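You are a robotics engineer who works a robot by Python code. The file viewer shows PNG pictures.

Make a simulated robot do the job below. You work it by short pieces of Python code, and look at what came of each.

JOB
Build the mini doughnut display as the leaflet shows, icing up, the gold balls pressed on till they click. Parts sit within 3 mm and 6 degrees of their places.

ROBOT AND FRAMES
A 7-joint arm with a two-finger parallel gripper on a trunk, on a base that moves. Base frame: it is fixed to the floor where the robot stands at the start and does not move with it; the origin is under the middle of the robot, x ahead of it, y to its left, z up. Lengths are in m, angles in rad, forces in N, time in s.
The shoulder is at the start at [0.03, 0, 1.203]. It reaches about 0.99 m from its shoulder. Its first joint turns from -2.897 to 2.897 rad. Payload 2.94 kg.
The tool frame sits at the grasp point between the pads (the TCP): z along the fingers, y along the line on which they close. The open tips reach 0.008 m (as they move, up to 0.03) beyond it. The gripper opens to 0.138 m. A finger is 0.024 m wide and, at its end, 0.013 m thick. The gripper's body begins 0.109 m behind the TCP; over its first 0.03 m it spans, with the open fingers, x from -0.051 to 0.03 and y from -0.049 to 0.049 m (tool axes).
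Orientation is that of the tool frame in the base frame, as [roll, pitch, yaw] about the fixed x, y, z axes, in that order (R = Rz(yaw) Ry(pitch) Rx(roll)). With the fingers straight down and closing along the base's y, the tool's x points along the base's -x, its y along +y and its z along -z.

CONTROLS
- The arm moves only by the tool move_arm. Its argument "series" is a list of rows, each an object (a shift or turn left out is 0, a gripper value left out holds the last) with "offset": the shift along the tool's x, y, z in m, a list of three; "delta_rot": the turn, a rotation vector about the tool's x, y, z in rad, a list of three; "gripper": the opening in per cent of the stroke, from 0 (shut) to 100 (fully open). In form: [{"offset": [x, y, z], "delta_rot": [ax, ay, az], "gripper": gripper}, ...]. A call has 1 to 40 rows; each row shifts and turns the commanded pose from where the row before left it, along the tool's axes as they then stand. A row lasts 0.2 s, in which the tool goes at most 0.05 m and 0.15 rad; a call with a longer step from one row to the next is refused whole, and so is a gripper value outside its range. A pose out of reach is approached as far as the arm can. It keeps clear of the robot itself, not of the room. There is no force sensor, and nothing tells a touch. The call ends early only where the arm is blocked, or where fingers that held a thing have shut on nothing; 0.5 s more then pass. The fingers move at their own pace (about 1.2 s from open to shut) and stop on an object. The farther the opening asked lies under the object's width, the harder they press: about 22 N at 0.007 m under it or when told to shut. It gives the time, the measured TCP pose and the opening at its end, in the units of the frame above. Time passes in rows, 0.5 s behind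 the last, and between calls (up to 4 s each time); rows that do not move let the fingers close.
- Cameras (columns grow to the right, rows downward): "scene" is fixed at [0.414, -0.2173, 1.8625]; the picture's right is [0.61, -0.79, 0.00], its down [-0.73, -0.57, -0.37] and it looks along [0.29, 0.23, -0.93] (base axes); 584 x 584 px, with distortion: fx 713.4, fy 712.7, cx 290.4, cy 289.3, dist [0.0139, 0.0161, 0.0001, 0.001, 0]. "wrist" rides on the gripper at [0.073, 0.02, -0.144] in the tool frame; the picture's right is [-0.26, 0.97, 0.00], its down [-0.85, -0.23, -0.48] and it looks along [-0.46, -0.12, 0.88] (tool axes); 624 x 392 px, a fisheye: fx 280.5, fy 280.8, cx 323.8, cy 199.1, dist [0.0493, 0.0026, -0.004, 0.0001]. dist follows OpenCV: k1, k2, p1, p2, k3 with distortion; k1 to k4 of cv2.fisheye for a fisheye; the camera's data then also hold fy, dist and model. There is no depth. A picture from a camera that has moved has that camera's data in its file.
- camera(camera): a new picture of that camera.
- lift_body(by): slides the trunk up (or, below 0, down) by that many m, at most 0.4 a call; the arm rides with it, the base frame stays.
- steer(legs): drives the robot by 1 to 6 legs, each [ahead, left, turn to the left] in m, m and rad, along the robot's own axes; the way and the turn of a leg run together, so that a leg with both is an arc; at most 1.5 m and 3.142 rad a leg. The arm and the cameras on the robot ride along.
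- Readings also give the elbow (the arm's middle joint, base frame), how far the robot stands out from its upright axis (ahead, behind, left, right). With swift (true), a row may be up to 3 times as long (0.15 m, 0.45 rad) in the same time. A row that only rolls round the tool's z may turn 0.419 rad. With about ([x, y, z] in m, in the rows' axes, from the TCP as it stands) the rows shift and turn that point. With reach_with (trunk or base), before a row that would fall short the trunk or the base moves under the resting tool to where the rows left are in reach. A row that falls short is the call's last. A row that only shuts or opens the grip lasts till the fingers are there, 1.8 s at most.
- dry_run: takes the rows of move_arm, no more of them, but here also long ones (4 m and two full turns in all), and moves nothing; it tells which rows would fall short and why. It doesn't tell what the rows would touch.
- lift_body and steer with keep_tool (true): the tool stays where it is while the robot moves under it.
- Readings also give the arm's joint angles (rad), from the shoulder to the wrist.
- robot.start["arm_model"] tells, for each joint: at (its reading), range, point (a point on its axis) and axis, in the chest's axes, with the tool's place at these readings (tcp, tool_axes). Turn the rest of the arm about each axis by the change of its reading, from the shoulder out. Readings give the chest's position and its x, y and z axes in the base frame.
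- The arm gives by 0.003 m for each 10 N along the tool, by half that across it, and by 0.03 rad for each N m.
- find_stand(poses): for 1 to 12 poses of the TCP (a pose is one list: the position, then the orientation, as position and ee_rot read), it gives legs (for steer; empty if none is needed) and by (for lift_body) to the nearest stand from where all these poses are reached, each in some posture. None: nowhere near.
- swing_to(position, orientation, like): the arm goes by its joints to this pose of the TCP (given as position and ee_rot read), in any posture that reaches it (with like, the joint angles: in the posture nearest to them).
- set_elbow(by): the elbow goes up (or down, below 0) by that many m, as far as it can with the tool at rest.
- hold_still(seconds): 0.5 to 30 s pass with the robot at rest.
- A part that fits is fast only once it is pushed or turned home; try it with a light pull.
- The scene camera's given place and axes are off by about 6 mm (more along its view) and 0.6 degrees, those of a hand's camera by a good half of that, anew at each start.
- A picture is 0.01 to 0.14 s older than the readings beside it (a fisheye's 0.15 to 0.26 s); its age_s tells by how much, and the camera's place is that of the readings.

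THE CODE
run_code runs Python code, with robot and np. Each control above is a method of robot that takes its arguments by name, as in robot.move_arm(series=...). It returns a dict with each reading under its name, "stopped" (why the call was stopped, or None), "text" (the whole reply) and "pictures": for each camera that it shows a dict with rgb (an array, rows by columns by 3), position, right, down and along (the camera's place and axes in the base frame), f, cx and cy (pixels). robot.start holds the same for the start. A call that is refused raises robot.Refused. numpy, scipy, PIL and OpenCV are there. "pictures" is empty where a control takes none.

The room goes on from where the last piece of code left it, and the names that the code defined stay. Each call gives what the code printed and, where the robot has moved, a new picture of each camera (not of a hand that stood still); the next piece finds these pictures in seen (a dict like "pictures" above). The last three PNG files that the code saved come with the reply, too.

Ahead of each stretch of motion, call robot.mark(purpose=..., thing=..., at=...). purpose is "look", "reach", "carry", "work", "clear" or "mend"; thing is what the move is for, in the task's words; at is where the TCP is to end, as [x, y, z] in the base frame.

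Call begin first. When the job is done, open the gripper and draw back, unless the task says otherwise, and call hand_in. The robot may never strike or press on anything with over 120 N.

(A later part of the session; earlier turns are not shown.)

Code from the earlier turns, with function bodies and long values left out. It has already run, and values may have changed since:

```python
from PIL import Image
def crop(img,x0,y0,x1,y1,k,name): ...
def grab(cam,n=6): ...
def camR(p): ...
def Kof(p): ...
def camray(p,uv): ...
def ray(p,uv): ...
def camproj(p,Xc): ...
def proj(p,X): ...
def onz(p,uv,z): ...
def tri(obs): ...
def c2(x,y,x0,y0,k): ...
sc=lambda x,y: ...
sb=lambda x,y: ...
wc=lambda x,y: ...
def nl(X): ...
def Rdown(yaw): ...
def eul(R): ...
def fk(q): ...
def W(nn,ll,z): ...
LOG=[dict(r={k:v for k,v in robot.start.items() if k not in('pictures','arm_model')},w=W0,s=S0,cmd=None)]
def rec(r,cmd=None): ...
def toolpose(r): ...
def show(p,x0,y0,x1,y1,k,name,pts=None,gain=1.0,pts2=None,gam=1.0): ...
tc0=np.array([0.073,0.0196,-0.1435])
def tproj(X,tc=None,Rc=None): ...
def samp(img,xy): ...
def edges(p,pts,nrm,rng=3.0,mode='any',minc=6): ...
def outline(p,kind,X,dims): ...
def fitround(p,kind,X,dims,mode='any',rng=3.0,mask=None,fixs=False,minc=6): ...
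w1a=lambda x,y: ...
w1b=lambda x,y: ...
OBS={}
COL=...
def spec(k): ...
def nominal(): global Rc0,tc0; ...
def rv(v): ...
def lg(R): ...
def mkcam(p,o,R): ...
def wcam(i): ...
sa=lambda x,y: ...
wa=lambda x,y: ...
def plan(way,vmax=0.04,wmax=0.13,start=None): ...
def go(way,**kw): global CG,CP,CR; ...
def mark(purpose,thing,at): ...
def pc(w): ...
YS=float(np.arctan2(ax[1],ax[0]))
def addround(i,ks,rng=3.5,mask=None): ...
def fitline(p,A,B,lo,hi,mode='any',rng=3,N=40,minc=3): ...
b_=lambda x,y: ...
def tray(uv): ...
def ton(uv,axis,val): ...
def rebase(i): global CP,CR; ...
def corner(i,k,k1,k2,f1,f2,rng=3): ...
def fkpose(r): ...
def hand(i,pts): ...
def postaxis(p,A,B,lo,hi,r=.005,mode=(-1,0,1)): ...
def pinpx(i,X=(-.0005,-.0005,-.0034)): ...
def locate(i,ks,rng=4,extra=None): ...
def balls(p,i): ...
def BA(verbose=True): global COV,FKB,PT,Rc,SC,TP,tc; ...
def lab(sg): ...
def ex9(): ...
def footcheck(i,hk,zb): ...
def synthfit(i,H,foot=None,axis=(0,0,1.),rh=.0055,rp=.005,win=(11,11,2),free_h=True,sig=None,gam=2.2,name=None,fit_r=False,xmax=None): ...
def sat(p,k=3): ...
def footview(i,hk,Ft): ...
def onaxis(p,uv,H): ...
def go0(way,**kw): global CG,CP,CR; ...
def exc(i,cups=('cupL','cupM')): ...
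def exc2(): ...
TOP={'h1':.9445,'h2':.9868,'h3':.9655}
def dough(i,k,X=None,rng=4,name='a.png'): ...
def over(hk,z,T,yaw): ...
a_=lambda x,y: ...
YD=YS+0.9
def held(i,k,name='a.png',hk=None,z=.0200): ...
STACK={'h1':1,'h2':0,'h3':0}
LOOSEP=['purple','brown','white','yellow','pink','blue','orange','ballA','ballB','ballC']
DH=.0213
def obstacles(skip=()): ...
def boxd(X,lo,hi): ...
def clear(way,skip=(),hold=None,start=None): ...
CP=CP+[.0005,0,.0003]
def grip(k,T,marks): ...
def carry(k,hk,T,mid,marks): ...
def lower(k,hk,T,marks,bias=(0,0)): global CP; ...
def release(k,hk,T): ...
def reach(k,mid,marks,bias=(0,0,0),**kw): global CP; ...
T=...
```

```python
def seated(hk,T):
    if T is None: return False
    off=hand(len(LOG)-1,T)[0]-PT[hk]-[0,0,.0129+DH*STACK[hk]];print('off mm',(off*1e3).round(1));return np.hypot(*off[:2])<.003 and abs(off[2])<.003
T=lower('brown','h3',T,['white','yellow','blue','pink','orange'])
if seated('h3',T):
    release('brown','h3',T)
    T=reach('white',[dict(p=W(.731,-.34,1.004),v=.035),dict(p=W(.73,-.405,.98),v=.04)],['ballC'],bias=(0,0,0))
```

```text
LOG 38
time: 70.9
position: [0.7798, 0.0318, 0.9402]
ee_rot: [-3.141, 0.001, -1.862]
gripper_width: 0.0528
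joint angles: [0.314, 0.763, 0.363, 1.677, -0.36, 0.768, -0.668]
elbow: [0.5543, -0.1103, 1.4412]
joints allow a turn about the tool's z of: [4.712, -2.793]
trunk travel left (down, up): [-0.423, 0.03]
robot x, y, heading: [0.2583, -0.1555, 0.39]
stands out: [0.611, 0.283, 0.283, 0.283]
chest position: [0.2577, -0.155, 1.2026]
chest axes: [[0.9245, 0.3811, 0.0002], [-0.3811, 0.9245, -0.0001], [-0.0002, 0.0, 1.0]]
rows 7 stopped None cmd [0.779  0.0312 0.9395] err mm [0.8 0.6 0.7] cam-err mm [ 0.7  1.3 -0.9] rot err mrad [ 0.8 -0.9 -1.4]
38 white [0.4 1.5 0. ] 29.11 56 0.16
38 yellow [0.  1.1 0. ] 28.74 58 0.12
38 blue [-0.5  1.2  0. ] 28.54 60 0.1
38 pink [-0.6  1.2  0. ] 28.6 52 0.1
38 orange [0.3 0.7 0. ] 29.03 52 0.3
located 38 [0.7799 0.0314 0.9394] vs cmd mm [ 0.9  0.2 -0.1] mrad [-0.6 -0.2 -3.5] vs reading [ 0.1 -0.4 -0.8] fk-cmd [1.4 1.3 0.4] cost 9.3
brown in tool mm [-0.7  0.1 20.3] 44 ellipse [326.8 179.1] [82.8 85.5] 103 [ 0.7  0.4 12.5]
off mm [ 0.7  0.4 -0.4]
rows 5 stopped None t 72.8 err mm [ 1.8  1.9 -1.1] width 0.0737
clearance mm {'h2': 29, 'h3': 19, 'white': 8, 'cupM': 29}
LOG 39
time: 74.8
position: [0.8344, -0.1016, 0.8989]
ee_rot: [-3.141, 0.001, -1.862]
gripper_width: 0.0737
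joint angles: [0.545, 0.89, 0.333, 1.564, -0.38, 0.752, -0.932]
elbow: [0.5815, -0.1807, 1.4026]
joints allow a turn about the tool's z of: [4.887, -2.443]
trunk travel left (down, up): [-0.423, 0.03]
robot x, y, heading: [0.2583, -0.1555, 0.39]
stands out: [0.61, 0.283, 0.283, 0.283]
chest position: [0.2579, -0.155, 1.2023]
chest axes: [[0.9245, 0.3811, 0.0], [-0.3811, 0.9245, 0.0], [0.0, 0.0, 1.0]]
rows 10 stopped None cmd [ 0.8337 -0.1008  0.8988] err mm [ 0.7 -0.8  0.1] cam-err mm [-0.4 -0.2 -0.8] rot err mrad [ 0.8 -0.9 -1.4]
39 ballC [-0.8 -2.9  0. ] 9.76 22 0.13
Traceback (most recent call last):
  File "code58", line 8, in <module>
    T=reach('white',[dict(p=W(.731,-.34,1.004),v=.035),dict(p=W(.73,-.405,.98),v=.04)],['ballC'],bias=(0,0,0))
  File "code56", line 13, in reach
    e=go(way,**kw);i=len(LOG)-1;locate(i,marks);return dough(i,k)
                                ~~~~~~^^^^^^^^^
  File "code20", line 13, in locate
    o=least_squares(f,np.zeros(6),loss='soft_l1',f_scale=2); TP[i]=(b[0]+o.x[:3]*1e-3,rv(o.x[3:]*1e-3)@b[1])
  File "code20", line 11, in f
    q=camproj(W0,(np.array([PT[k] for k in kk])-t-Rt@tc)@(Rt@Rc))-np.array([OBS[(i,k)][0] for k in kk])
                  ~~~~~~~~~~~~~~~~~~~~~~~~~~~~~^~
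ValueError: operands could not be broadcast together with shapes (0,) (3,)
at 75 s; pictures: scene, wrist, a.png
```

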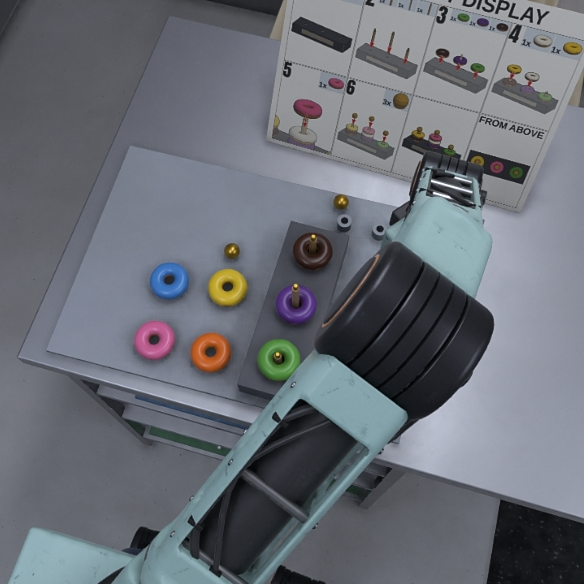

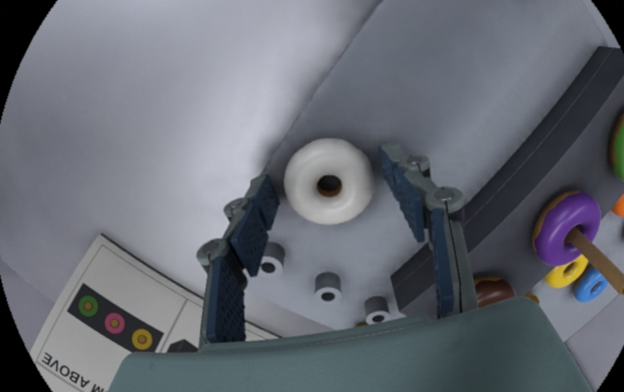

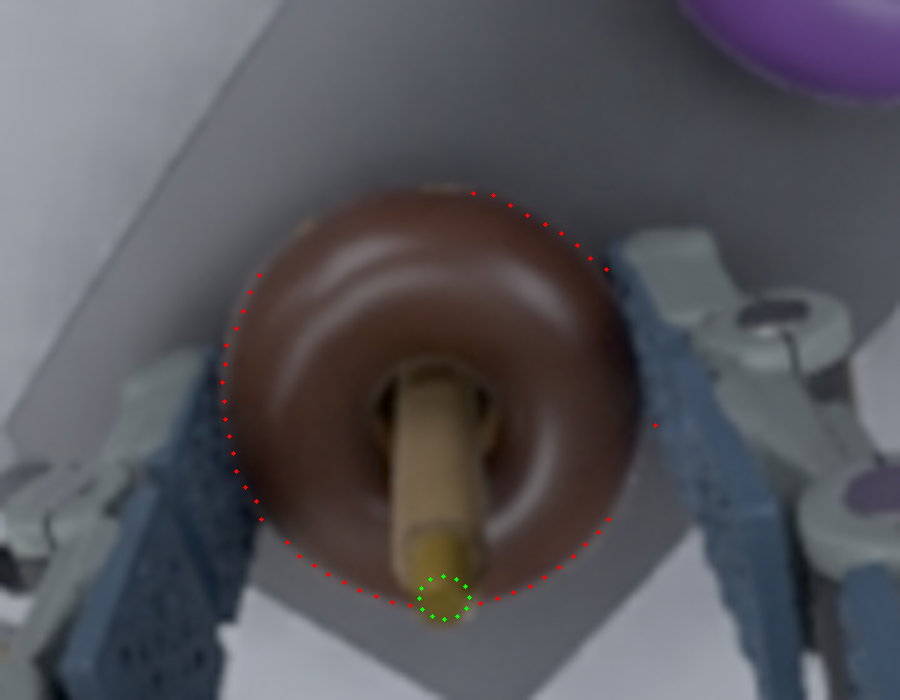

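```python
_spec=spec
def spec(k):
    if k.startswith('cup'): return 'circle',.8844,[.0053],'dark'
    return _spec(k)
CUPS=['cupL','cupS','cupM']
locate(39,CUPS);T=dough(39,'white')
if T is not None and np.abs(T[:2]).max()<.004:
    T=grip('white',T,CUPS)
    if T is not None and .050<LOG[-1]['r']['gripper_width']<.058:
        T=carry('white','h2',T,[dict(p=W(.718,-.40,1.0),v=.04),dict(p=W(.685,-.345,1.032),v=.04)],['ballB','blue','pink','orange','cupM','cupS'])
```

```text
39 cupL [0.3 3.  0. ] 5.3 72 0.11
39 cupS [0.7 3.1 0. ] 5.43 72 0.06
39 cupM [1.2 2.9 0. ] 5.39 71 0.08
located 39 [ 0.8339 -0.1033  0.8975] vs cmd mm [ 0.2 -2.4 -1.3] mrad [ 0.5 -0.3 -3.8] vs reading [-0.5 -1.7 -1.4] fk-cmd [ 1.1 -0.6 -0.3] cost 14.4
white [ 0.8332 -0.1014  0.8794] in tool mm [-1.5  1.2 18.1] r 29.0 56
LOG 40
time: 75.5
position: [0.8319, -0.0998, 0.8995]
ee_rot: [-3.141, 0.001, -1.862]
gripper_width: 0.054
joint angles: [0.541, 0.885, 0.333, 1.569, -0.38, 0.75, -0.929]
elbow: [0.583, -0.1784, 1.4048]
joints allow a turn about the tool's z of: [4.887, -2.443]
trunk travel left (down, up): [-0.423, 0.03]
robot x, y, heading: [0.2583, -0.1555, 0.39]
stands out: [0.609, 0.283, 0.283, 0.283]
chest position: [0.2579, -0.155, 1.2023]
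chest axes: [[0.9245, 0.3811, 0.0], [-0.3811, 0.9245, 0.0], [0.0, 0.0, 1.0]]
rows 2 stopped None cmd [ 0.8328 -0.0995  0.9003] err mm [-0.9 -0.3 -0.8] cam-err mm [-0.2 -0.  -0.8] rot err mrad [ 0.8 -0.9 -1.4]
40 cupL [-0.1  3.1  0. ] 5.28 72 0.05
40 cupS [0.2 3.  0. ] 5.43 72 0.06
40 cupM [-3.8  2.1  0. ] 9.17 17 0.3
located 40 [ 0.8332 -0.1012  0.8987] vs cmd mm [ 0.4 -1.7 -1.5] mrad [-0.1 -0.5 -3.1] vs reading [ 1.3 -1.4 -0.8] fk-cmd [ 1.3  0.4 -0.3] cost 11.3
white in tool mm [-0.3 -0.1 19.3] 59 ellipse [326.4 179.2] [85.6 88.8] 93 
clearance mm {'h2': 3}
LOG 41
time: 78.0
position: [0.6988, -0.002, 1.0217]
ee_rot: [-3.139, 0.001, -1.862]
gripper_width: 0.0535
joint angles: [0.457, 0.435, 0.476, 1.981, -0.278, 0.787, -0.709]
elbow: [0.4651, -0.1369, 1.5171]
joints allow a turn about the tool's z of: [4.887, -2.967]
trunk travel left (down, up): [-0.423, 0.03]
robot x, y, heading: [0.2583, -0.1555, 0.39]
stands out: [0.522, 0.283, 0.283, 0.283]
chest position: [0.2561, -0.156, 1.2044]
chest axes: [[0.9245, 0.3811, 0.0002], [-0.3811, 0.9245, -0.0002], [-0.0002, 0.0001, 1.0]]
rows 12 stopped None cmd [ 0.7001 -0.0003  1.0238] err mm [-1.3 -1.7 -2.1] cam-err mm [-2.1 -1.8 -2.5] rot err mrad [ 0.2 -2.8 -1.4]
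41 ballB [-1.   0.4  0. ] 11.58 63 0.1
41 blue [-1.   0.1  0. ] 28.51 43 0.06
41 pink [-0.8 -0.3  0. ] 28.84 69 0.15
41 orange [-0.8 -0.   0. ] 28.47 72 0.1
41 cupM [0.1 0.9 0. ] 5.14 72 0.04
41 cupS [-0.3  0.8  0. ] 5.09 72 0.05
located 41 [ 0.6989 -0.0025  1.0219] vs cmd mm [-1.3 -2.2 -1.9] mrad [-0.2 -2.2 -3.8] vs reading [ 0.1 -0.5  0.2] fk-cmd [-2.4 -2.2 -0.6] cost 6.2
white in tool mm [-0.1  0.6 19.3] 55 ellipse [327.3 178.7] [85.7 89.6] 85 [-1.9 -2.2 96.1]
at 78 s; pictures: scene, wrist, a.png, b.png
```

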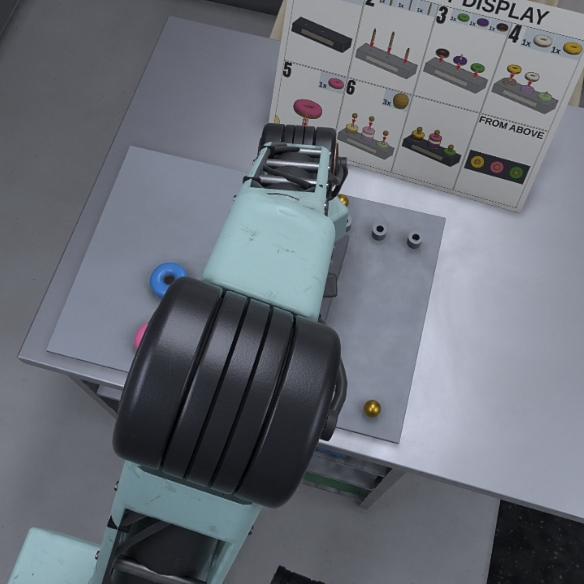

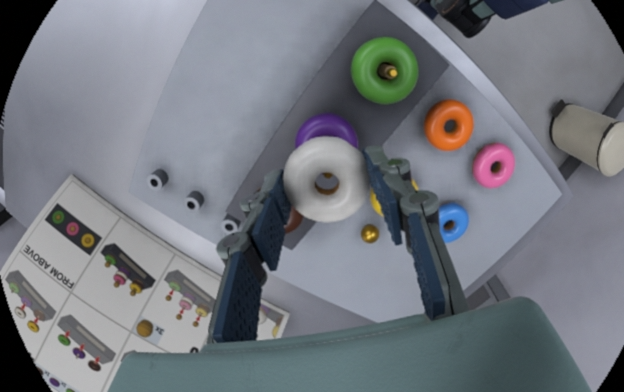

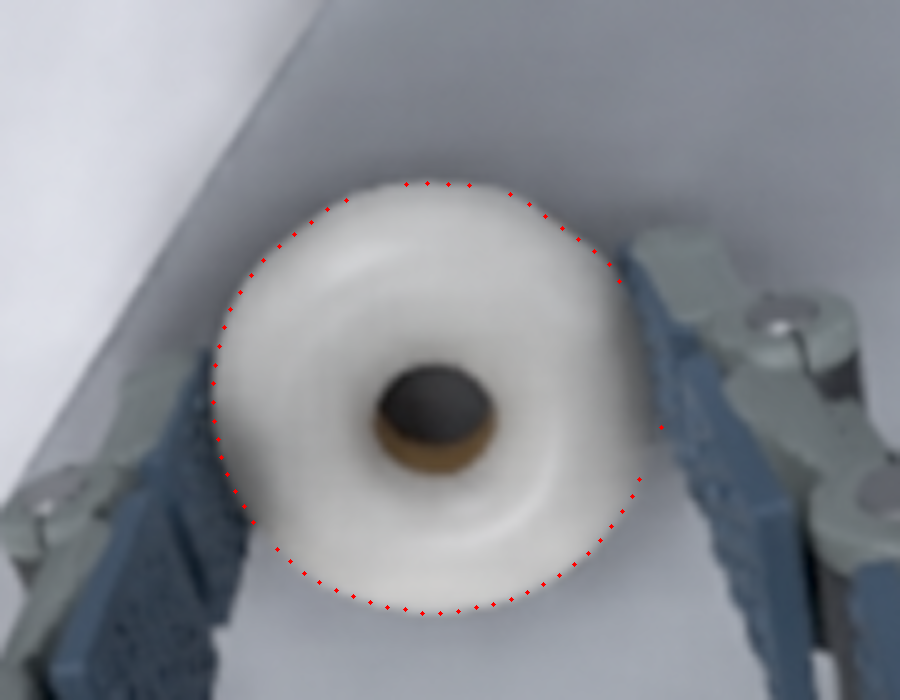

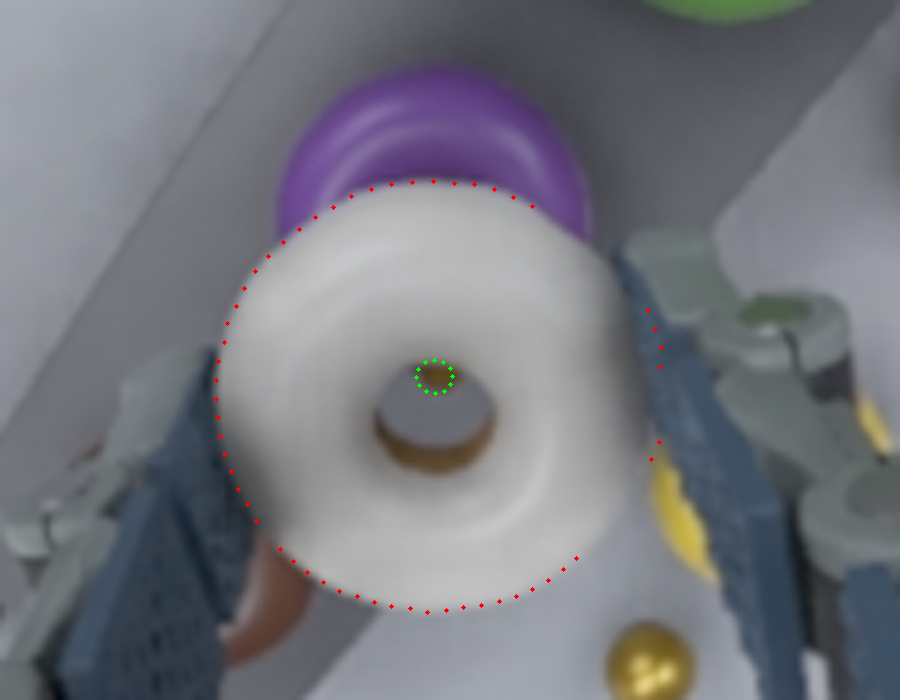

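```python
T=np.array([-.0002,-.0001,.0193]);T0=T.copy()
T=lower('white','h2',T,['ballB','blue','pink','orange','cupM','cupS'],bias=(.0004,.0003))
print(seated('h2',T0))
```

```text
LOG 42
time: 79.5
position: [0.7022, 0.0002, 0.9609]
ee_rot: [-3.141, 0.001, -1.862]
gripper_width: 0.0535
joint angles: [0.394, 0.564, 0.41, 1.997, -0.358, 0.651, -0.641]
elbow: [0.5023, -0.1324, 1.4899]
joints allow a turn about the tool's z of: [4.887, -2.967]
trunk travel left (down, up): [-0.423, 0.03]
robot x, y, heading: [0.2583, -0.1555, 0.39]
stands out: [0.526, 0.283, 0.283, 0.283]
chest position: [0.2563, -0.1561, 1.2043]
chest axes: [[0.9245, 0.3811, 0.0], [-0.3811, 0.9245, 0.0], [0.0, 0.0, 1.0]]
rows 7 stopped None cmd [ 0.7001 -0.0002  0.9597] err mm [2.1 0.4 1.2] cam-err mm [2.7 1.3 0.5] rot err mrad [ 0.8 -0.9 -1.4]
42 ballB [0.9 1.4 0. ] 11.67 60 0.07
42 blue [0.4 1.  0. ] 28.6 49 0.09
42 pink [0.3 0.5 0. ] 28.86 62 0.13
42 orange [0.7 0.3 0. ] 28.79 66 0.23
42 cupM [3.4 0.8 0. ] 5.31 72 0.05
42 cupS [2.9 1.1 0. ] 5.31 72 0.07
located 42 [0.7008 0.0003 0.9595] vs cmd mm [ 0.7  0.5 -0.3] mrad [ 1.3  1.2 -3.4] vs reading [-1.4  0.1 -1.4] fk-cmd [-0.   1.   1.5] cost 13.6
white in tool mm [-0.2  0.5 19.3] 51 ellipse [327.2 178.9] [86.3 90.2] 88 [ 0.2  0.7 33.6]
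off mm [ 0.7  0.5 -0.6]
True
at 80 s; pictures: scene, wrist, a.png
```

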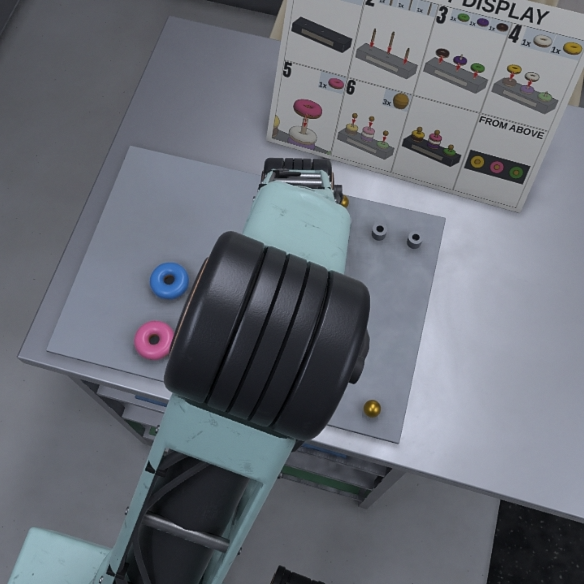

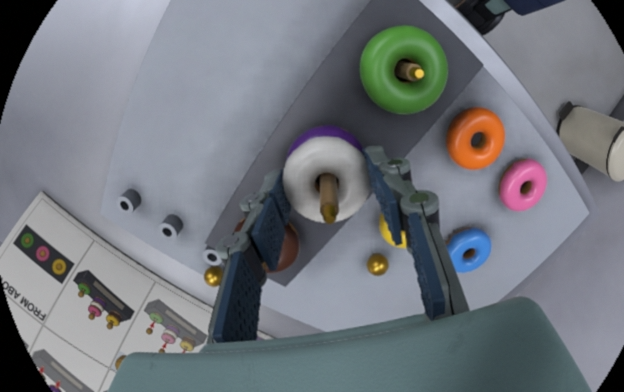

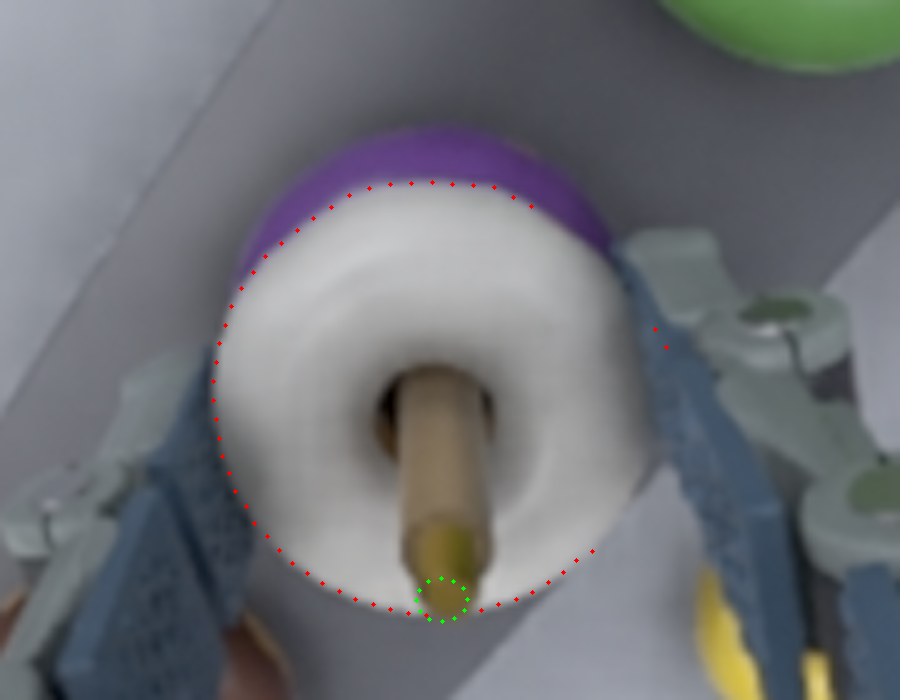

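```python
release('white','h2',T0)
T=reach('yellow',[dict(p=W(.652,-.205,1.022),v=.035),dict(p=W(.658,-.168,.985),v=.04)],['ballB','blue','pink','orange'],bias=(.0005,0,0))
```

```text
rows 5 stopped None t 81.4 err mm [3.5 1.6 2. ] width 0.0741
clearance mm {'h2': 20, 'stand': 13, 'yellow': 8, 'blue': 20, 'ballB': 23}
LOG 43
time: 83.6
position: [0.6726, 0.1059, 0.902]
ee_rot: [-3.141, 0.001, -1.862]
gripper_width: 0.0741
joint angles: [0.117, 0.728, 0.367, 1.927, -0.457, 0.569, -0.332]
elbow: [0.5362, -0.0644, 1.4499]
joints allow a turn about the tool's z of: [4.538, -3.142]
trunk travel left (down, up): [-0.423, 0.03]
robot x, y, heading: [0.2583, -0.1555, 0.39]
stands out: [0.539, 0.283, 0.283, 0.283]
chest position: [0.2562, -0.1561, 1.2041]
chest axes: [[0.9245, 0.3811, 0.0001], [-0.3811, 0.9245, 0.0], [-0.0001, -0.0001, 1.0]]
rows 11 stopped None cmd [0.6707 0.1041 0.8988] err mm [1.9 1.8 3.2] cam-err mm [1.1 1.3 1.7] rot err mrad [ 0.8 -0.9 -1.4]
43 ballB [0.8 2.6 0. ] 11.77 62 0.13
43 blue [-0.8  2.5  0. ] 28.87 34 0.14
43 pink [-1.3  1.8  0. ] 29.06 57 0.12
43 orange [-0.9  1.2  0. ] 28.98 55 0.17
located 43 [0.6722 0.104  0.8998] vs cmd mm [ 1.4 -0.1  1. ] mrad [ 0.3  0.4 -3.1] vs reading [-0.4 -1.9 -2.2] fk-cmd [0.3 0.1 3.1] cost 12.9
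yellow [0.6705 0.1041 0.8795] in tool mm [ 0.4  1.7 20.3] r 28.7 56
at 84 s; pictures: scene, wrist, a.png
```

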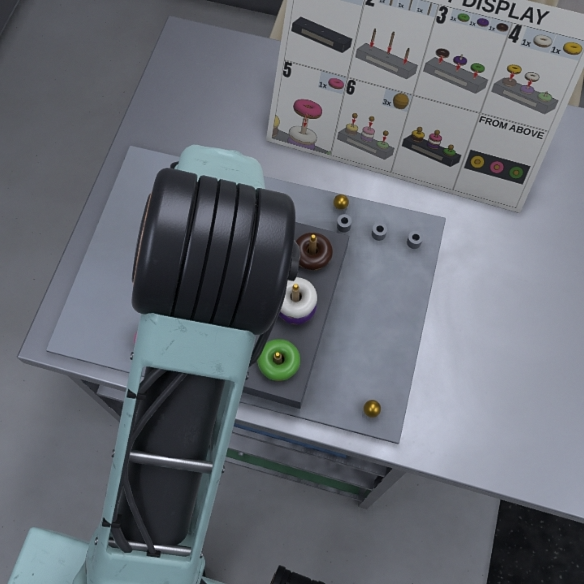

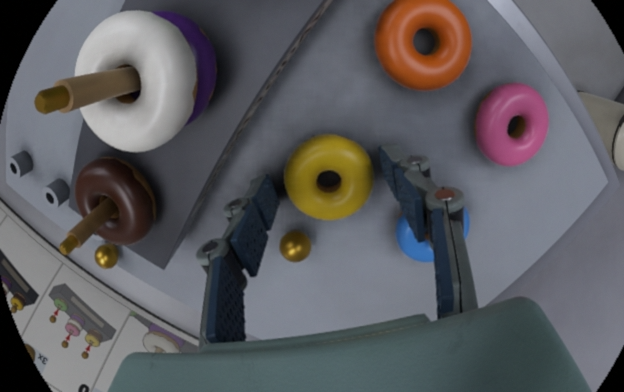

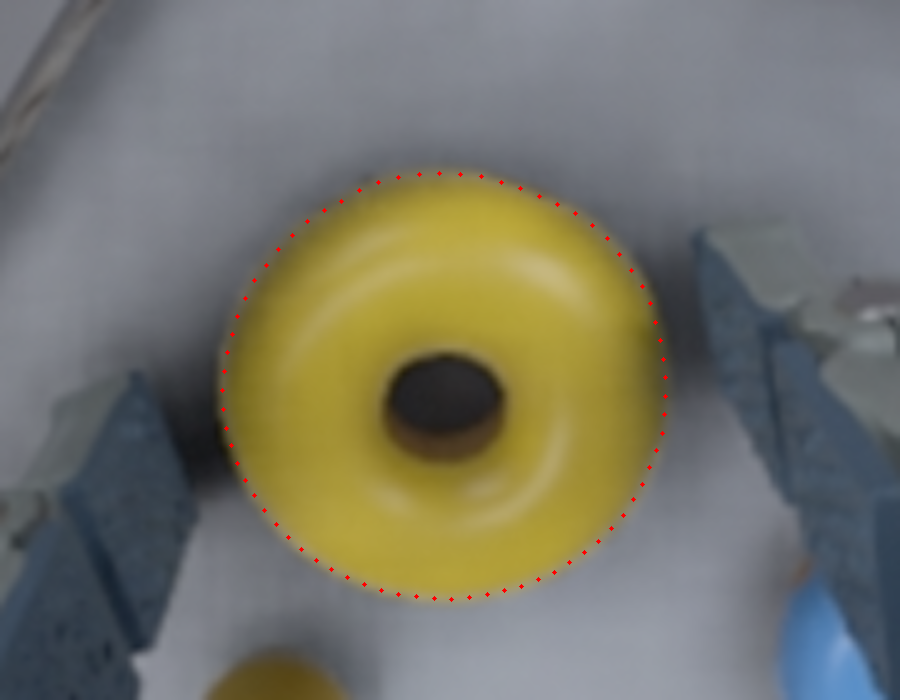

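```python
T=grip('yellow',T,['ballB','pink','orange'])
if T is not None and .050<LOG[-1]['r']['gripper_width']<.058:
    CP=CP+[.001,0,0]
    T=carry('yellow','h3',T,[dict(p=W(.668,-.172,.985),v=.048),dict(p=W(.705,-.218,1.011),v=.035)],['blue','pink','orange','cupM','cupS'])
```

```text
LOG 44
time: 84.3
position: [0.6718, 0.1052, 0.9007]
ee_rot: [-3.141, 0.003, -1.862]
gripper_width: 0.0544
joint angles: [0.113, 0.73, 0.365, 1.927, -0.459, 0.565, -0.33]
elbow: [0.5334, -0.0595, 1.449]
joints allow a turn about the tool's z of: [4.538, -3.142]
trunk travel left (down, up): [-0.423, 0.03]
robot x, y, heading: [0.2583, -0.1555, 0.39]
stands out: [0.539, 0.283, 0.283, 0.283]
chest position: [0.2563, -0.1561, 1.2041]
chest axes: [[0.9245, 0.3811, 0.0], [-0.3811, 0.9245, 0.0], [0.0, 0.0, 1.0]]
rows 2 stopped None cmd [0.6689 0.1037 0.898 ] err mm [2.9 1.5 2.7] cam-err mm [3.  2.1 1.8] rot err mrad [ 2.7 -1.4 -1.4]
44 ballB [0.8 2.1 0. ] 11.56 52 0.15
44 pink [-0.7  1.1  0. ] 29.13 55 0.19
44 orange [-0.5  0.7  0. ] 28.91 56 0.14
located 44 [0.6717 0.1048 0.8993] vs cmd mm [2.8 1.  1.3] mrad [ 1.3 -0.5 -2. ] vs reading [-0.1 -0.4 -1.4] fk-cmd [2.  1.6 2.8] cost 8.9
yellow in tool mm [ 1.3 -0.1 19.9] 65 ellipse [325.7 176.7] [84.9 87.7] 95 
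clearance mm {'h2': 20, 'h3': 3, 'stand': 19, 'blue': 23, 'ballB': 20}
LOG 45
time: 86.6
position: [0.7793, 0.0365, 1.0037]
ee_rot: [3.14, 0.0, -1.862]
gripper_width: 0.0519
joint angles: [0.356, 0.665, 0.44, 1.653, -0.34, 0.902, -0.675]
elbow: [0.5299, -0.1213, 1.4697]
joints allow a turn about the tool's z of: [4.712, -2.793]
trunk travel left (down, up): [-0.423, 0.03]
robot x, y, heading: [0.2583, -0.1555, 0.39]
stands out: [0.612, 0.283, 0.283, 0.283]
chest position: [0.2563, -0.1562, 1.2041]
chest axes: [[0.9245, 0.3811, 0.0], [-0.3811, 0.9245, 0.0001], [0.0, -0.0001, 1.0]]
rows 11 stopped None cmd [0.7796 0.0329 1.0025] err mm [-0.3  3.6  1.2] cam-err mm [-1.3  4.3  2. ] rot err mrad [ 0.5  1.5 -1.4]
45 blue [ 0.2 -0.4  0. ] 28.42 65 0.12
45 pink [ 0.6 -0.2  0. ] 28.71 65 0.11
45 orange [ 0.6 -0.1  0. ] 28.72 66 0.17
45 cupM [ 0.7 -0.4  0. ] 5.33 72 0.06
45 cupS [ 0.3 -0.3  0. ] 5.27 72 0.04
located 45 [0.7779 0.0373 1.0041] vs cmd mm [-1.7  4.4  1.6] mrad [ 0.2  2.2 -0.6] vs reading [-1.4  0.8  0.4] fk-cmd [-2.3  4.5  2.3] cost 6.7
NOT FOUND
at 87 s; pictures: scene, wrist, a.png
```

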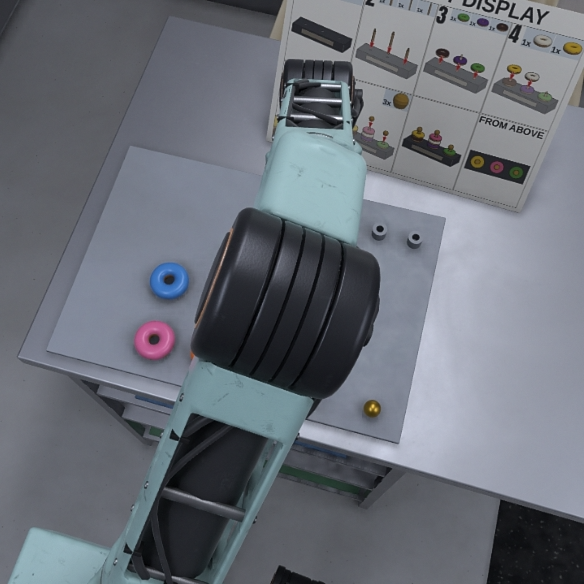

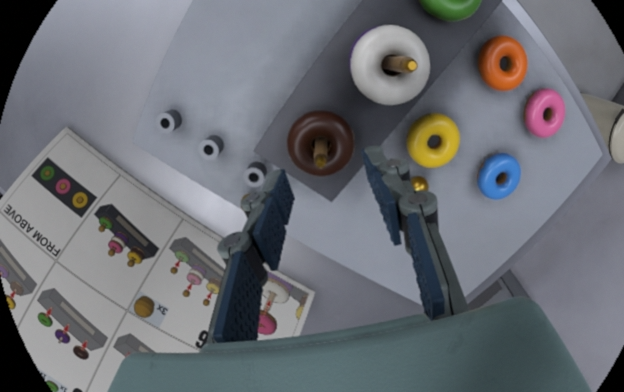

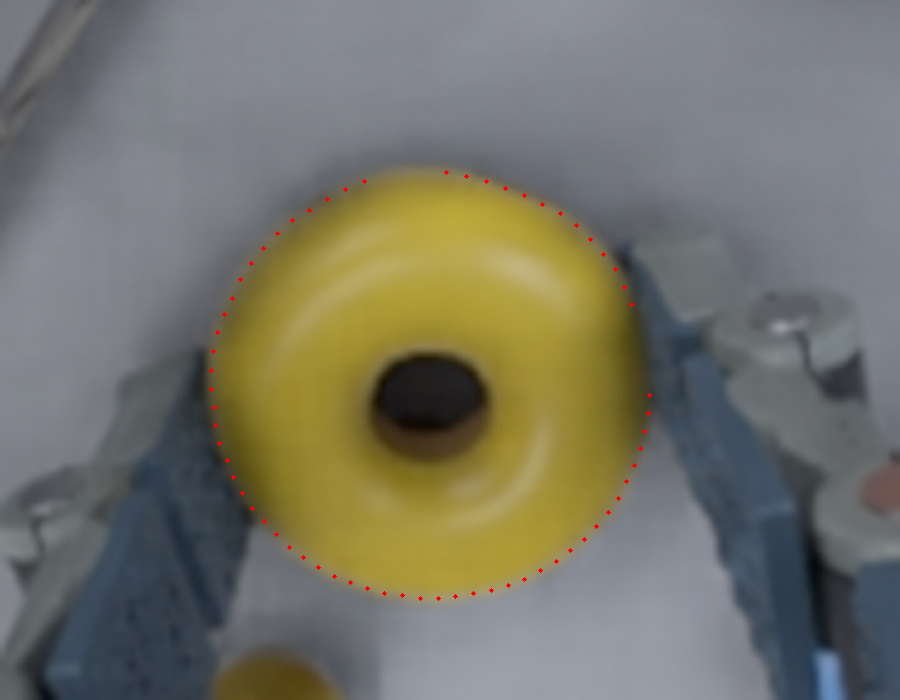

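```python
p=wcam(45);kind,z,dims,mode=spec('yellow')
f=fitround(p,kind,onz(p,(433,140),.8794),dims,mode,rng=5);print(f['X'],(f['X']-PT['yellow'])*1e3,nl(f['X']),f['r'],f['n'],f['mad']);Yn=f['X']
pts=np.vstack([outline(p,spec(k)[0],PT[k],spec(k)[2])[0][::3] for k in('ballB','blue','pink','orange')]+[proj(p,[*PT[k][:2],TOP[k]]) for k in TOP]+[proj(p,PT[k]) for k in('c_FL','c_FR')])
show(p,240,0,580,230,4,'a.png',f['E'],pts2=pts,gam=.7)
# side view of a doughnut on the stand, for the height of its widest ring
p=wcam(39)
show(p,510,170,624,290,9,'b.png',np.vstack([outline(p,'circle',PT['h2']+[0,0,.0105],[.028])[0][::2]]),pts2=outline(p,'torus',PT['h2']+[0,0,.0105],[.028,.0105,.0105])[0][::2],gam=.6)
for i in(24,27,32,36,40,44):
    r=LOG[i]['r'];b=toolpose(r);print(i,round(np.mean([b[0][2],(LOG[i]['w']['position']-b[1]@tc0)[2],(fkpose(r)[0]+FKB)[2]]),4),TP[i][0][2].round(4),r['gripper_width'])
```

```text
[0.6845 0.0973 0.8794] [13.7372 -6.7899 -0.0943] [ 0.6688 -0.1752  0.8794] 0.02851951024042555 67 0.08063849895335676
24 0.8997 0.8996 0.0522
27 0.8997 0.8993 0.0541
32 0.8992 0.8986 0.054
36 0.9001 0.8997 0.0539
40 0.8997 0.8987 0.054
44 0.9005 0.8993 0.0544
at 87 s; pictures: a.png, b.png
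```

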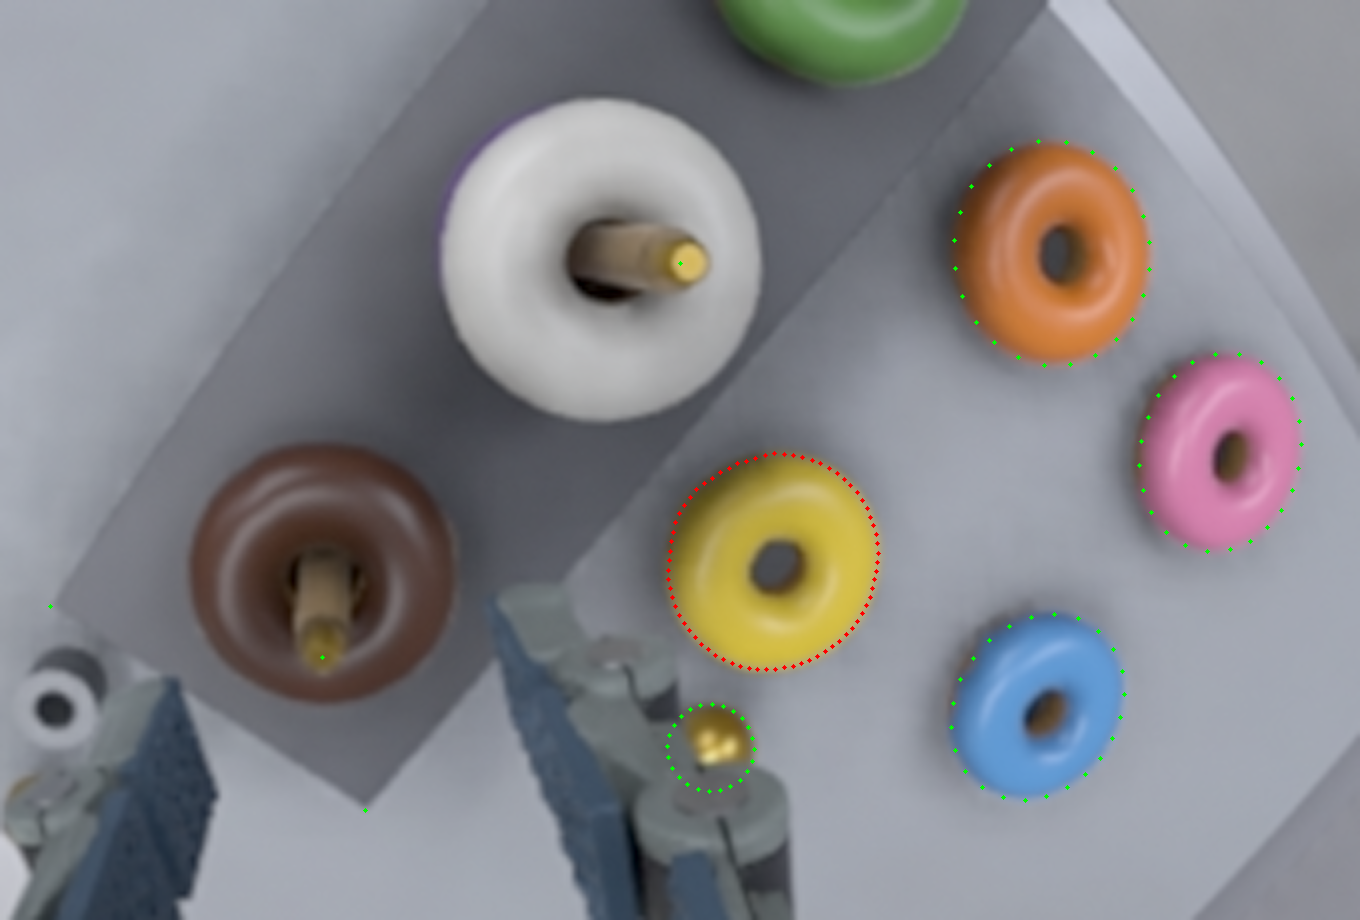

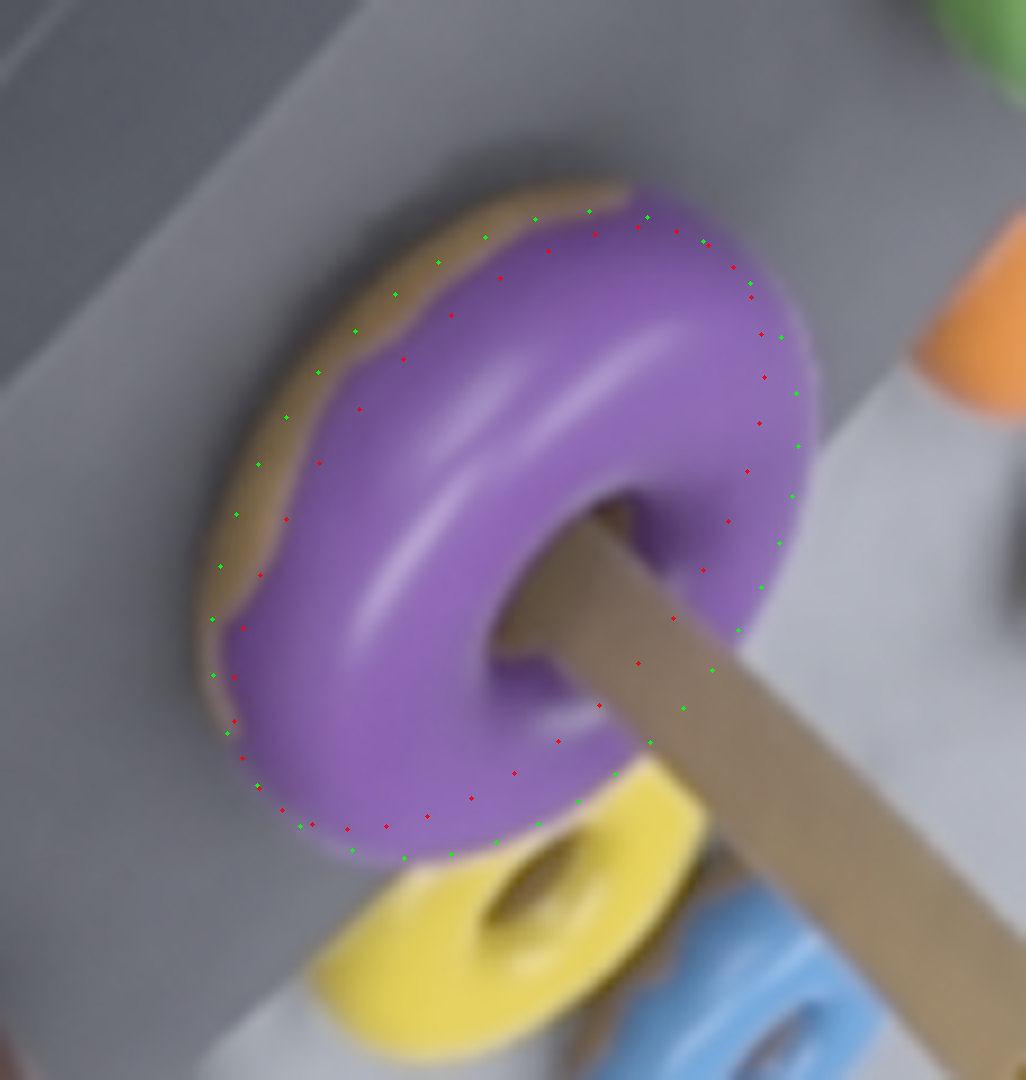

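```python
PT['yellow']=Yn.copy()
YOBS={k:OBS.pop(k) for k in list(OBS) if k[1]=='yellow'}
g=np.array([*Yn[:2],.8988])
for dy in(.9,1.0,1.1,1.2): print(dy,end=' ');clear([dict(p=g-[0,0,.003])],skip=('yellow',),start=(g+[0,0,.05],Rdown(YS+dy),pc(.072)))
YD=YS+1.0
CP=CP+[.0005,.0022,.0018]
way=[dict(p=W(.70,-.22,1.004),yaw=YD,g=pc(.072),v=.035),dict(p=g+[0,0,.08],v=.035),dict(p=g+[0,0,.045]),dict(p=g+[0,0,.008],v=.02),dict(p=g),dict(n=2)]
if clear(way)>.004:
    mark('mend','yellow doughnut',g-[0,0,.003])
    e=go(way);i=len(LOG)-1;locate(i,['ballB','pink','orange']);T=dough(i,'yellow')
```

```text
0.9 clearance mm {'h2': 18, 'h3': 26, 'stand': 2, 'blue': 25, 'ballB': 27}
1.0 clearance mm {'h2': 18, 'h3': 27, 'stand': 6, 'blue': 29, 'ballB': 24}
1.1 clearance mm {'h2': 18, 'h3': 29, 'stand': 11, 'orange': 27, 'ballB': 20}
1.2 clearance mm {'h2': 18, 'stand': 15, 'orange': 26, 'ballB': 16}
clearance mm {'h2': 21, 'h3': 9, 'stand': 6, 'ballB': 24}
LOG 46
time: 88.7
position: [0.6833, 0.0959, 0.8995]
ee_rot: [3.14, 0.0, -1.764]
gripper_width: 0.072
joint angles: [0.157, 0.744, 0.384, 1.908, -0.482, 0.583, -0.443]
elbow: [0.5426, -0.0704, 1.447]
joints allow a turn about the tool's z of: [4.712, -2.967]
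trunk travel left (down, up): [-0.423, 0.03]
robot x, y, heading: [0.2583, -0.1555, 0.39]
stands out: [0.547, 0.283, 0.283, 0.283]
chest position: [0.2563, -0.1561, 1.2041]
chest axes: [[0.9245, 0.3811, 0.0], [-0.3811, 0.9245, 0.0001], [0.0, -0.0001, 1.0]]
rows 10 stopped None cmd [0.6845 0.0973 0.8988] err mm [-1.2 -1.4  0.7] cam-err mm [-1.4 -0.4  1.8] rot err mrad [ 0.3  1.6 -3.4]
46 ballB [0.4 1.2 0. ] 11.66 68 0.18
46 pink [-1.4  0.9  0. ] 29.01 55 0.1
46 orange [-0.9  0.3  0. ] 29.07 54 0.24
located 46 [0.6831 0.0957 0.8989] vs cmd mm [-1.3 -1.6  0.1] mrad [-0.6  0.3 -3.1] vs reading [-0.2 -0.2 -0.6] fk-cmd [-2.1 -2.5  1.3] cost 8.2
yellow [0.6845 0.0972 0.8794] in tool mm [-1.7 -1.  19.5] r 28.7 53
at 89 s; pictures: scene, wrist, a.png
```

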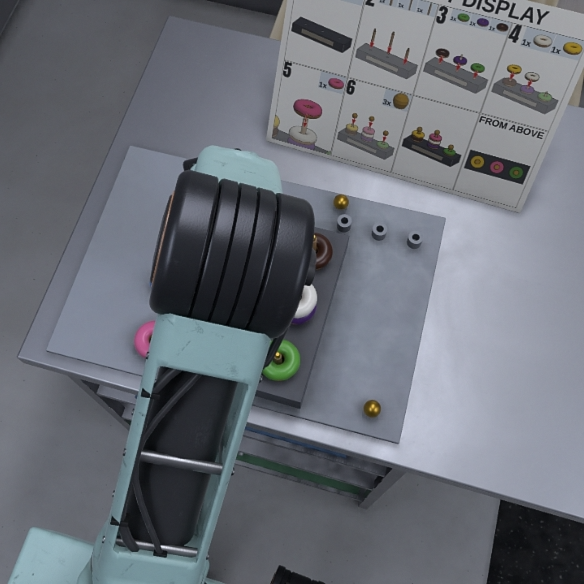

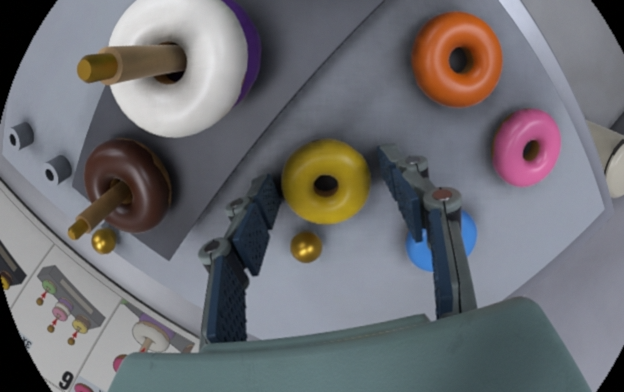

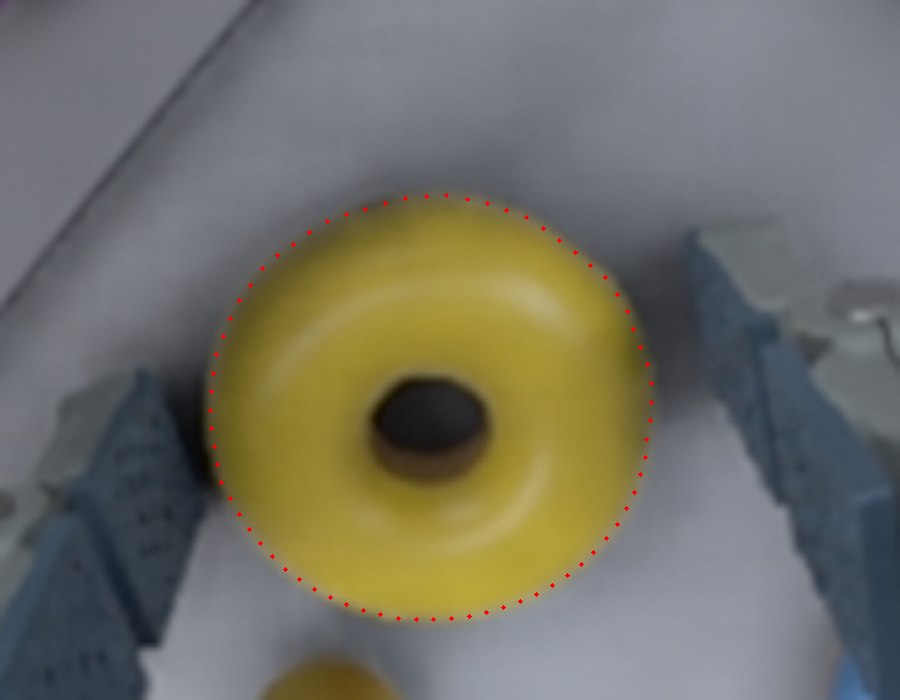

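```python
def zmean(i):
    r=LOG[i]['r'];b=toolpose(r);return float(np.mean([b[0][2],(LOG[i]['w']['position']-b[1]@tc0)[2],(fkpose(r)[0]+FKB)[2],TP[i][0][2],TP[i][0][2]]))
def grip(k,T,marks,purpose='reach'):
    i=len(LOG)-1;d=TP[i][1]@np.array([T[0]+.0003,T[1],0]);g=CP+[d[0],d[1],np.clip(.8961-zmean(i),-.005,.002)]
    mark(purpose,k+' doughnut',g)
    go([dict(p=g,g=pc(.066)),dict(g=pc(.053)),dict(n=2)]);i+=1;locate(i,marks);print('z',zmean(i));return held(i,k,z=TP[i][0][2]-.8794)
T=grip('yellow',T,['ballB','pink','orange'],'mend')
```

```text
LOG 47
time: 89.8
position: [0.6849, 0.0965, 0.8987]
ee_rot: [3.14, -0.001, -1.764]
gripper_width: 0.0549
joint angles: [0.155, 0.75, 0.384, 1.897, -0.48, 0.588, -0.445]
elbow: [0.5432, -0.0698, 1.4465]
joints allow a turn about the tool's z of: [4.712, -2.967]
trunk travel left (down, up): [-0.423, 0.03]
robot x, y, heading: [0.2583, -0.1555, 0.39]
stands out: [0.548, 0.283, 0.283, 0.283]
chest position: [0.2564, -0.1556, 1.2024]
chest axes: [[0.9245, 0.3811, 0.0011], [-0.3811, 0.9245, 0.0002], [-0.001, -0.0007, 1.0]]
rows 4 stopped None cmd [0.6857 0.0985 0.8953] err mm [-0.8 -2.   3.4] cam-err mm [-1.4 -1.4  4.7] rot err mrad [-0.7  1.8 -3.4]
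47 ballB [0.6 0.9 0. ] 11.59 71 0.13
47 pink [-0.1  0.8  0. ] 28.82 57 0.09
47 orange [0.2 0.5 0. ] 28.91 53 0.27
located 47 [0.6844 0.0965 0.8986] vs cmd mm [-1.4 -2.1  3.3] mrad [-1.   0.7 -3.5] vs reading [-0.5 -0.  -0.1] fk-cmd [-0.8 -1.   3.2] cost 3.4
z 0.8988665482461247
yellow in tool mm [-0.7 -0.1 19.2] 61 ellipse [326.5 179.9] [84.6 87. ] 101
at 90 s; pictures: scene, wrist, a.png
```

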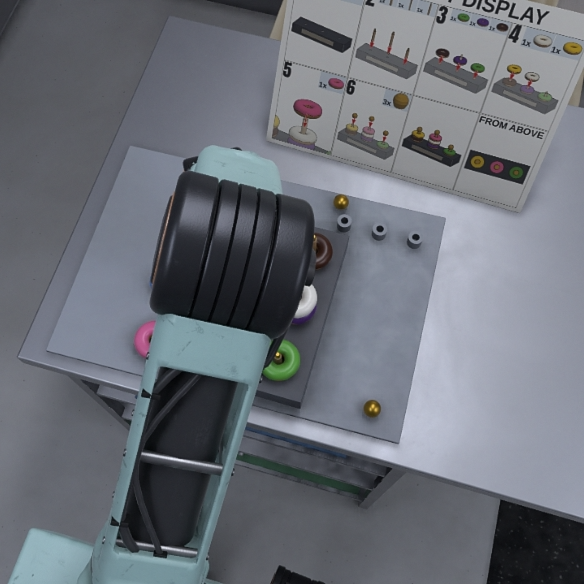

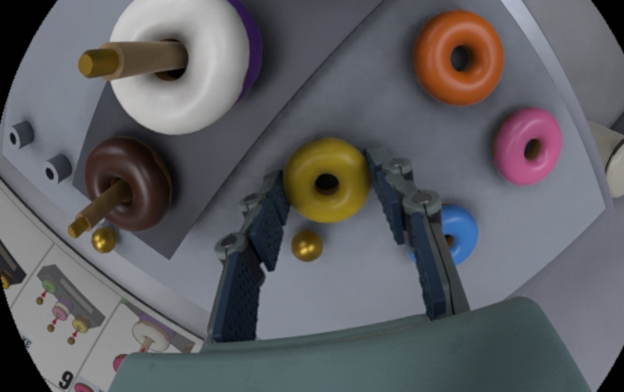

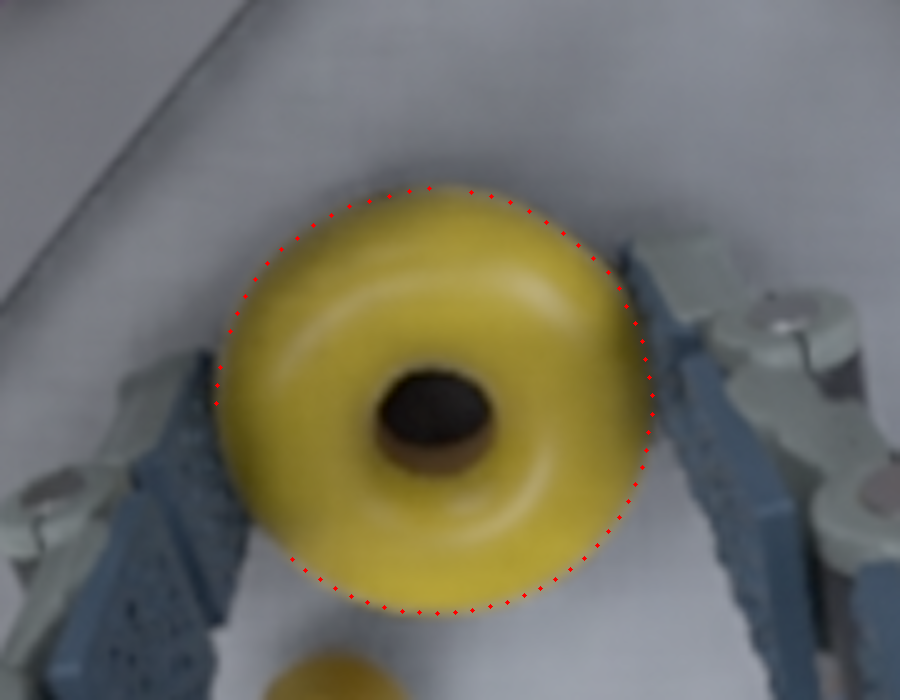

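```python
CP=CP+[-.0012,-.0012,.0004]
mark('carry','yellow doughnut',over('h3',.9606,T,YD))
T0=T.copy()
e=go([dict(p=CP+[0,0,.006],v=.003),dict(p=CP+[0,0,.03],v=.008),dict(n=1)])
i=len(LOG)-1;locate(i,['ballB','pink','orange']);T=held(i,'yellow',z=T0[2])
if T is not None and np.abs(T-T0).max()<.0012:
    LOOSEP.remove('yellow') if 'yellow' in LOOSEP else None
    way=[dict(p=W(.672,-.178,.985),v=.02),dict(p=W(.69,-.203,1.008),v=.02),dict(p=over('h3',1.009,T,YD),v=.02),dict(p=over('h3',1.0025,T,YD)),dict(n=2)]
    if clear(way,hold=.029)>.002:
        e=go(way);i=len(LOG)-1;locate(i,['blue','pink','orange','cupM','cupS']);T=held(i,'yellow','b.png',hk='h3',z=T0[2])
```

```text
LOG 48
time: 91.3
position: [0.6833, 0.0984, 0.9254]
ee_rot: [3.14, 0.0, -1.764]
gripper_width: 0.0528
joint angles: [0.176, 0.693, 0.415, 1.904, -0.45, 0.637, -0.466]
elbow: [0.5286, -0.0769, 1.4623]
joints allow a turn about the tool's z of: [4.712, -2.967]
trunk travel left (down, up): [-0.423, 0.03]
robot x, y, heading: [0.2583, -0.1555, 0.39]
stands out: [0.548, 0.283, 0.283, 0.283]
chest position: [0.2567, -0.1565, 1.2031]
chest axes: [[0.9245, 0.3811, -0.0001], [-0.3811, 0.9245, -0.0001], [0.0, 0.0001, 1.0]]
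rows 6 stopped None cmd [0.6845 0.0973 0.9257] err mm [-1.2  1.1 -0.3] cam-err mm [ 0.5  1.7 -1. ] rot err mrad [ 0.3  1.6 -3.4]
48 ballB [0.4 1.9 0. ] 11.83 51 0.11
48 pink [-1.3  2.   0. ] 29.21 62 0.17
48 orange [-0.9  1.3  0. ] 29.03 62 0.21
located 48 [0.6843 0.0973 0.924 ] vs cmd mm [-0.2 -0.  -1.7] mrad [-1.4  1.  -3.1] vs reading [ 1.  -1.1 -1.4] fk-cmd [-0.5  0.1 -0.2] cost 8.9
yellow in tool mm [-0.4 -0.1 19.2] 48 ellipse [326.4 179.5] [82.7 85.6] 137 
clearance mm {'h2': 29, 'h3': 3, 'stand': 19, 'ballB': 17}
LOG 49
time: 94.1
position: [0.7813, 0.0343, 1.0014]
ee_rot: [3.14, 0.0, -1.764]
gripper_width: 0.0528
joint angles: [0.379, 0.67, 0.461, 1.656, -0.36, 0.902, -0.766]
elbow: [0.5316, -0.1263, 1.4666]
joints allow a turn about the tool's z of: [4.712, -2.618]
trunk travel left (down, up): [-0.423, 0.03]
robot x, y, heading: [0.2583, -0.1555, 0.39]
stands out: [0.612, 0.283, 0.283, 0.283]
chest position: [0.2567, -0.1566, 1.2031]
chest axes: [[0.9245, 0.3811, 0.0], [-0.3811, 0.9245, 0.0], [0.0, 0.0, 1.0]]
rows 13 stopped None cmd [0.7791 0.0312 1.0025] err mm [ 2.2  3.1 -1.1] cam-err mm [ 0.9  2.  -0.7] rot err mrad [ 0.3  1.6 -3.4]
49 blue [0.2 0.4 0. ] 28.47 64 0.09
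49 pink [0.3 0.6 0. ] 28.71 64 0.1
49 orange [0.6 0.5 0. ] 28.78 61 0.19
49 cupM [0.3 0.6 0. ] 5.32 72 0.04
49 cupS [0.2 0.6 0. ] 5.32 72 0.06
located 49 [0.7797 0.0328 1.0019] vs cmd mm [ 0.5  1.6 -0.6] mrad [-0.4  0.9 -3.4] vs reading [-1.6 -1.5  0.5] fk-cmd [-0.3  1.3  0.1] cost 7.7
yellow in tool mm [-0.4 -0.  19.2] 45 ellipse [326.5 179.4] [83.  85.6] 134 [ 0.4  1.6 76.2]
at 94 s; pictures: scene, wrist, a.png, b.png
```

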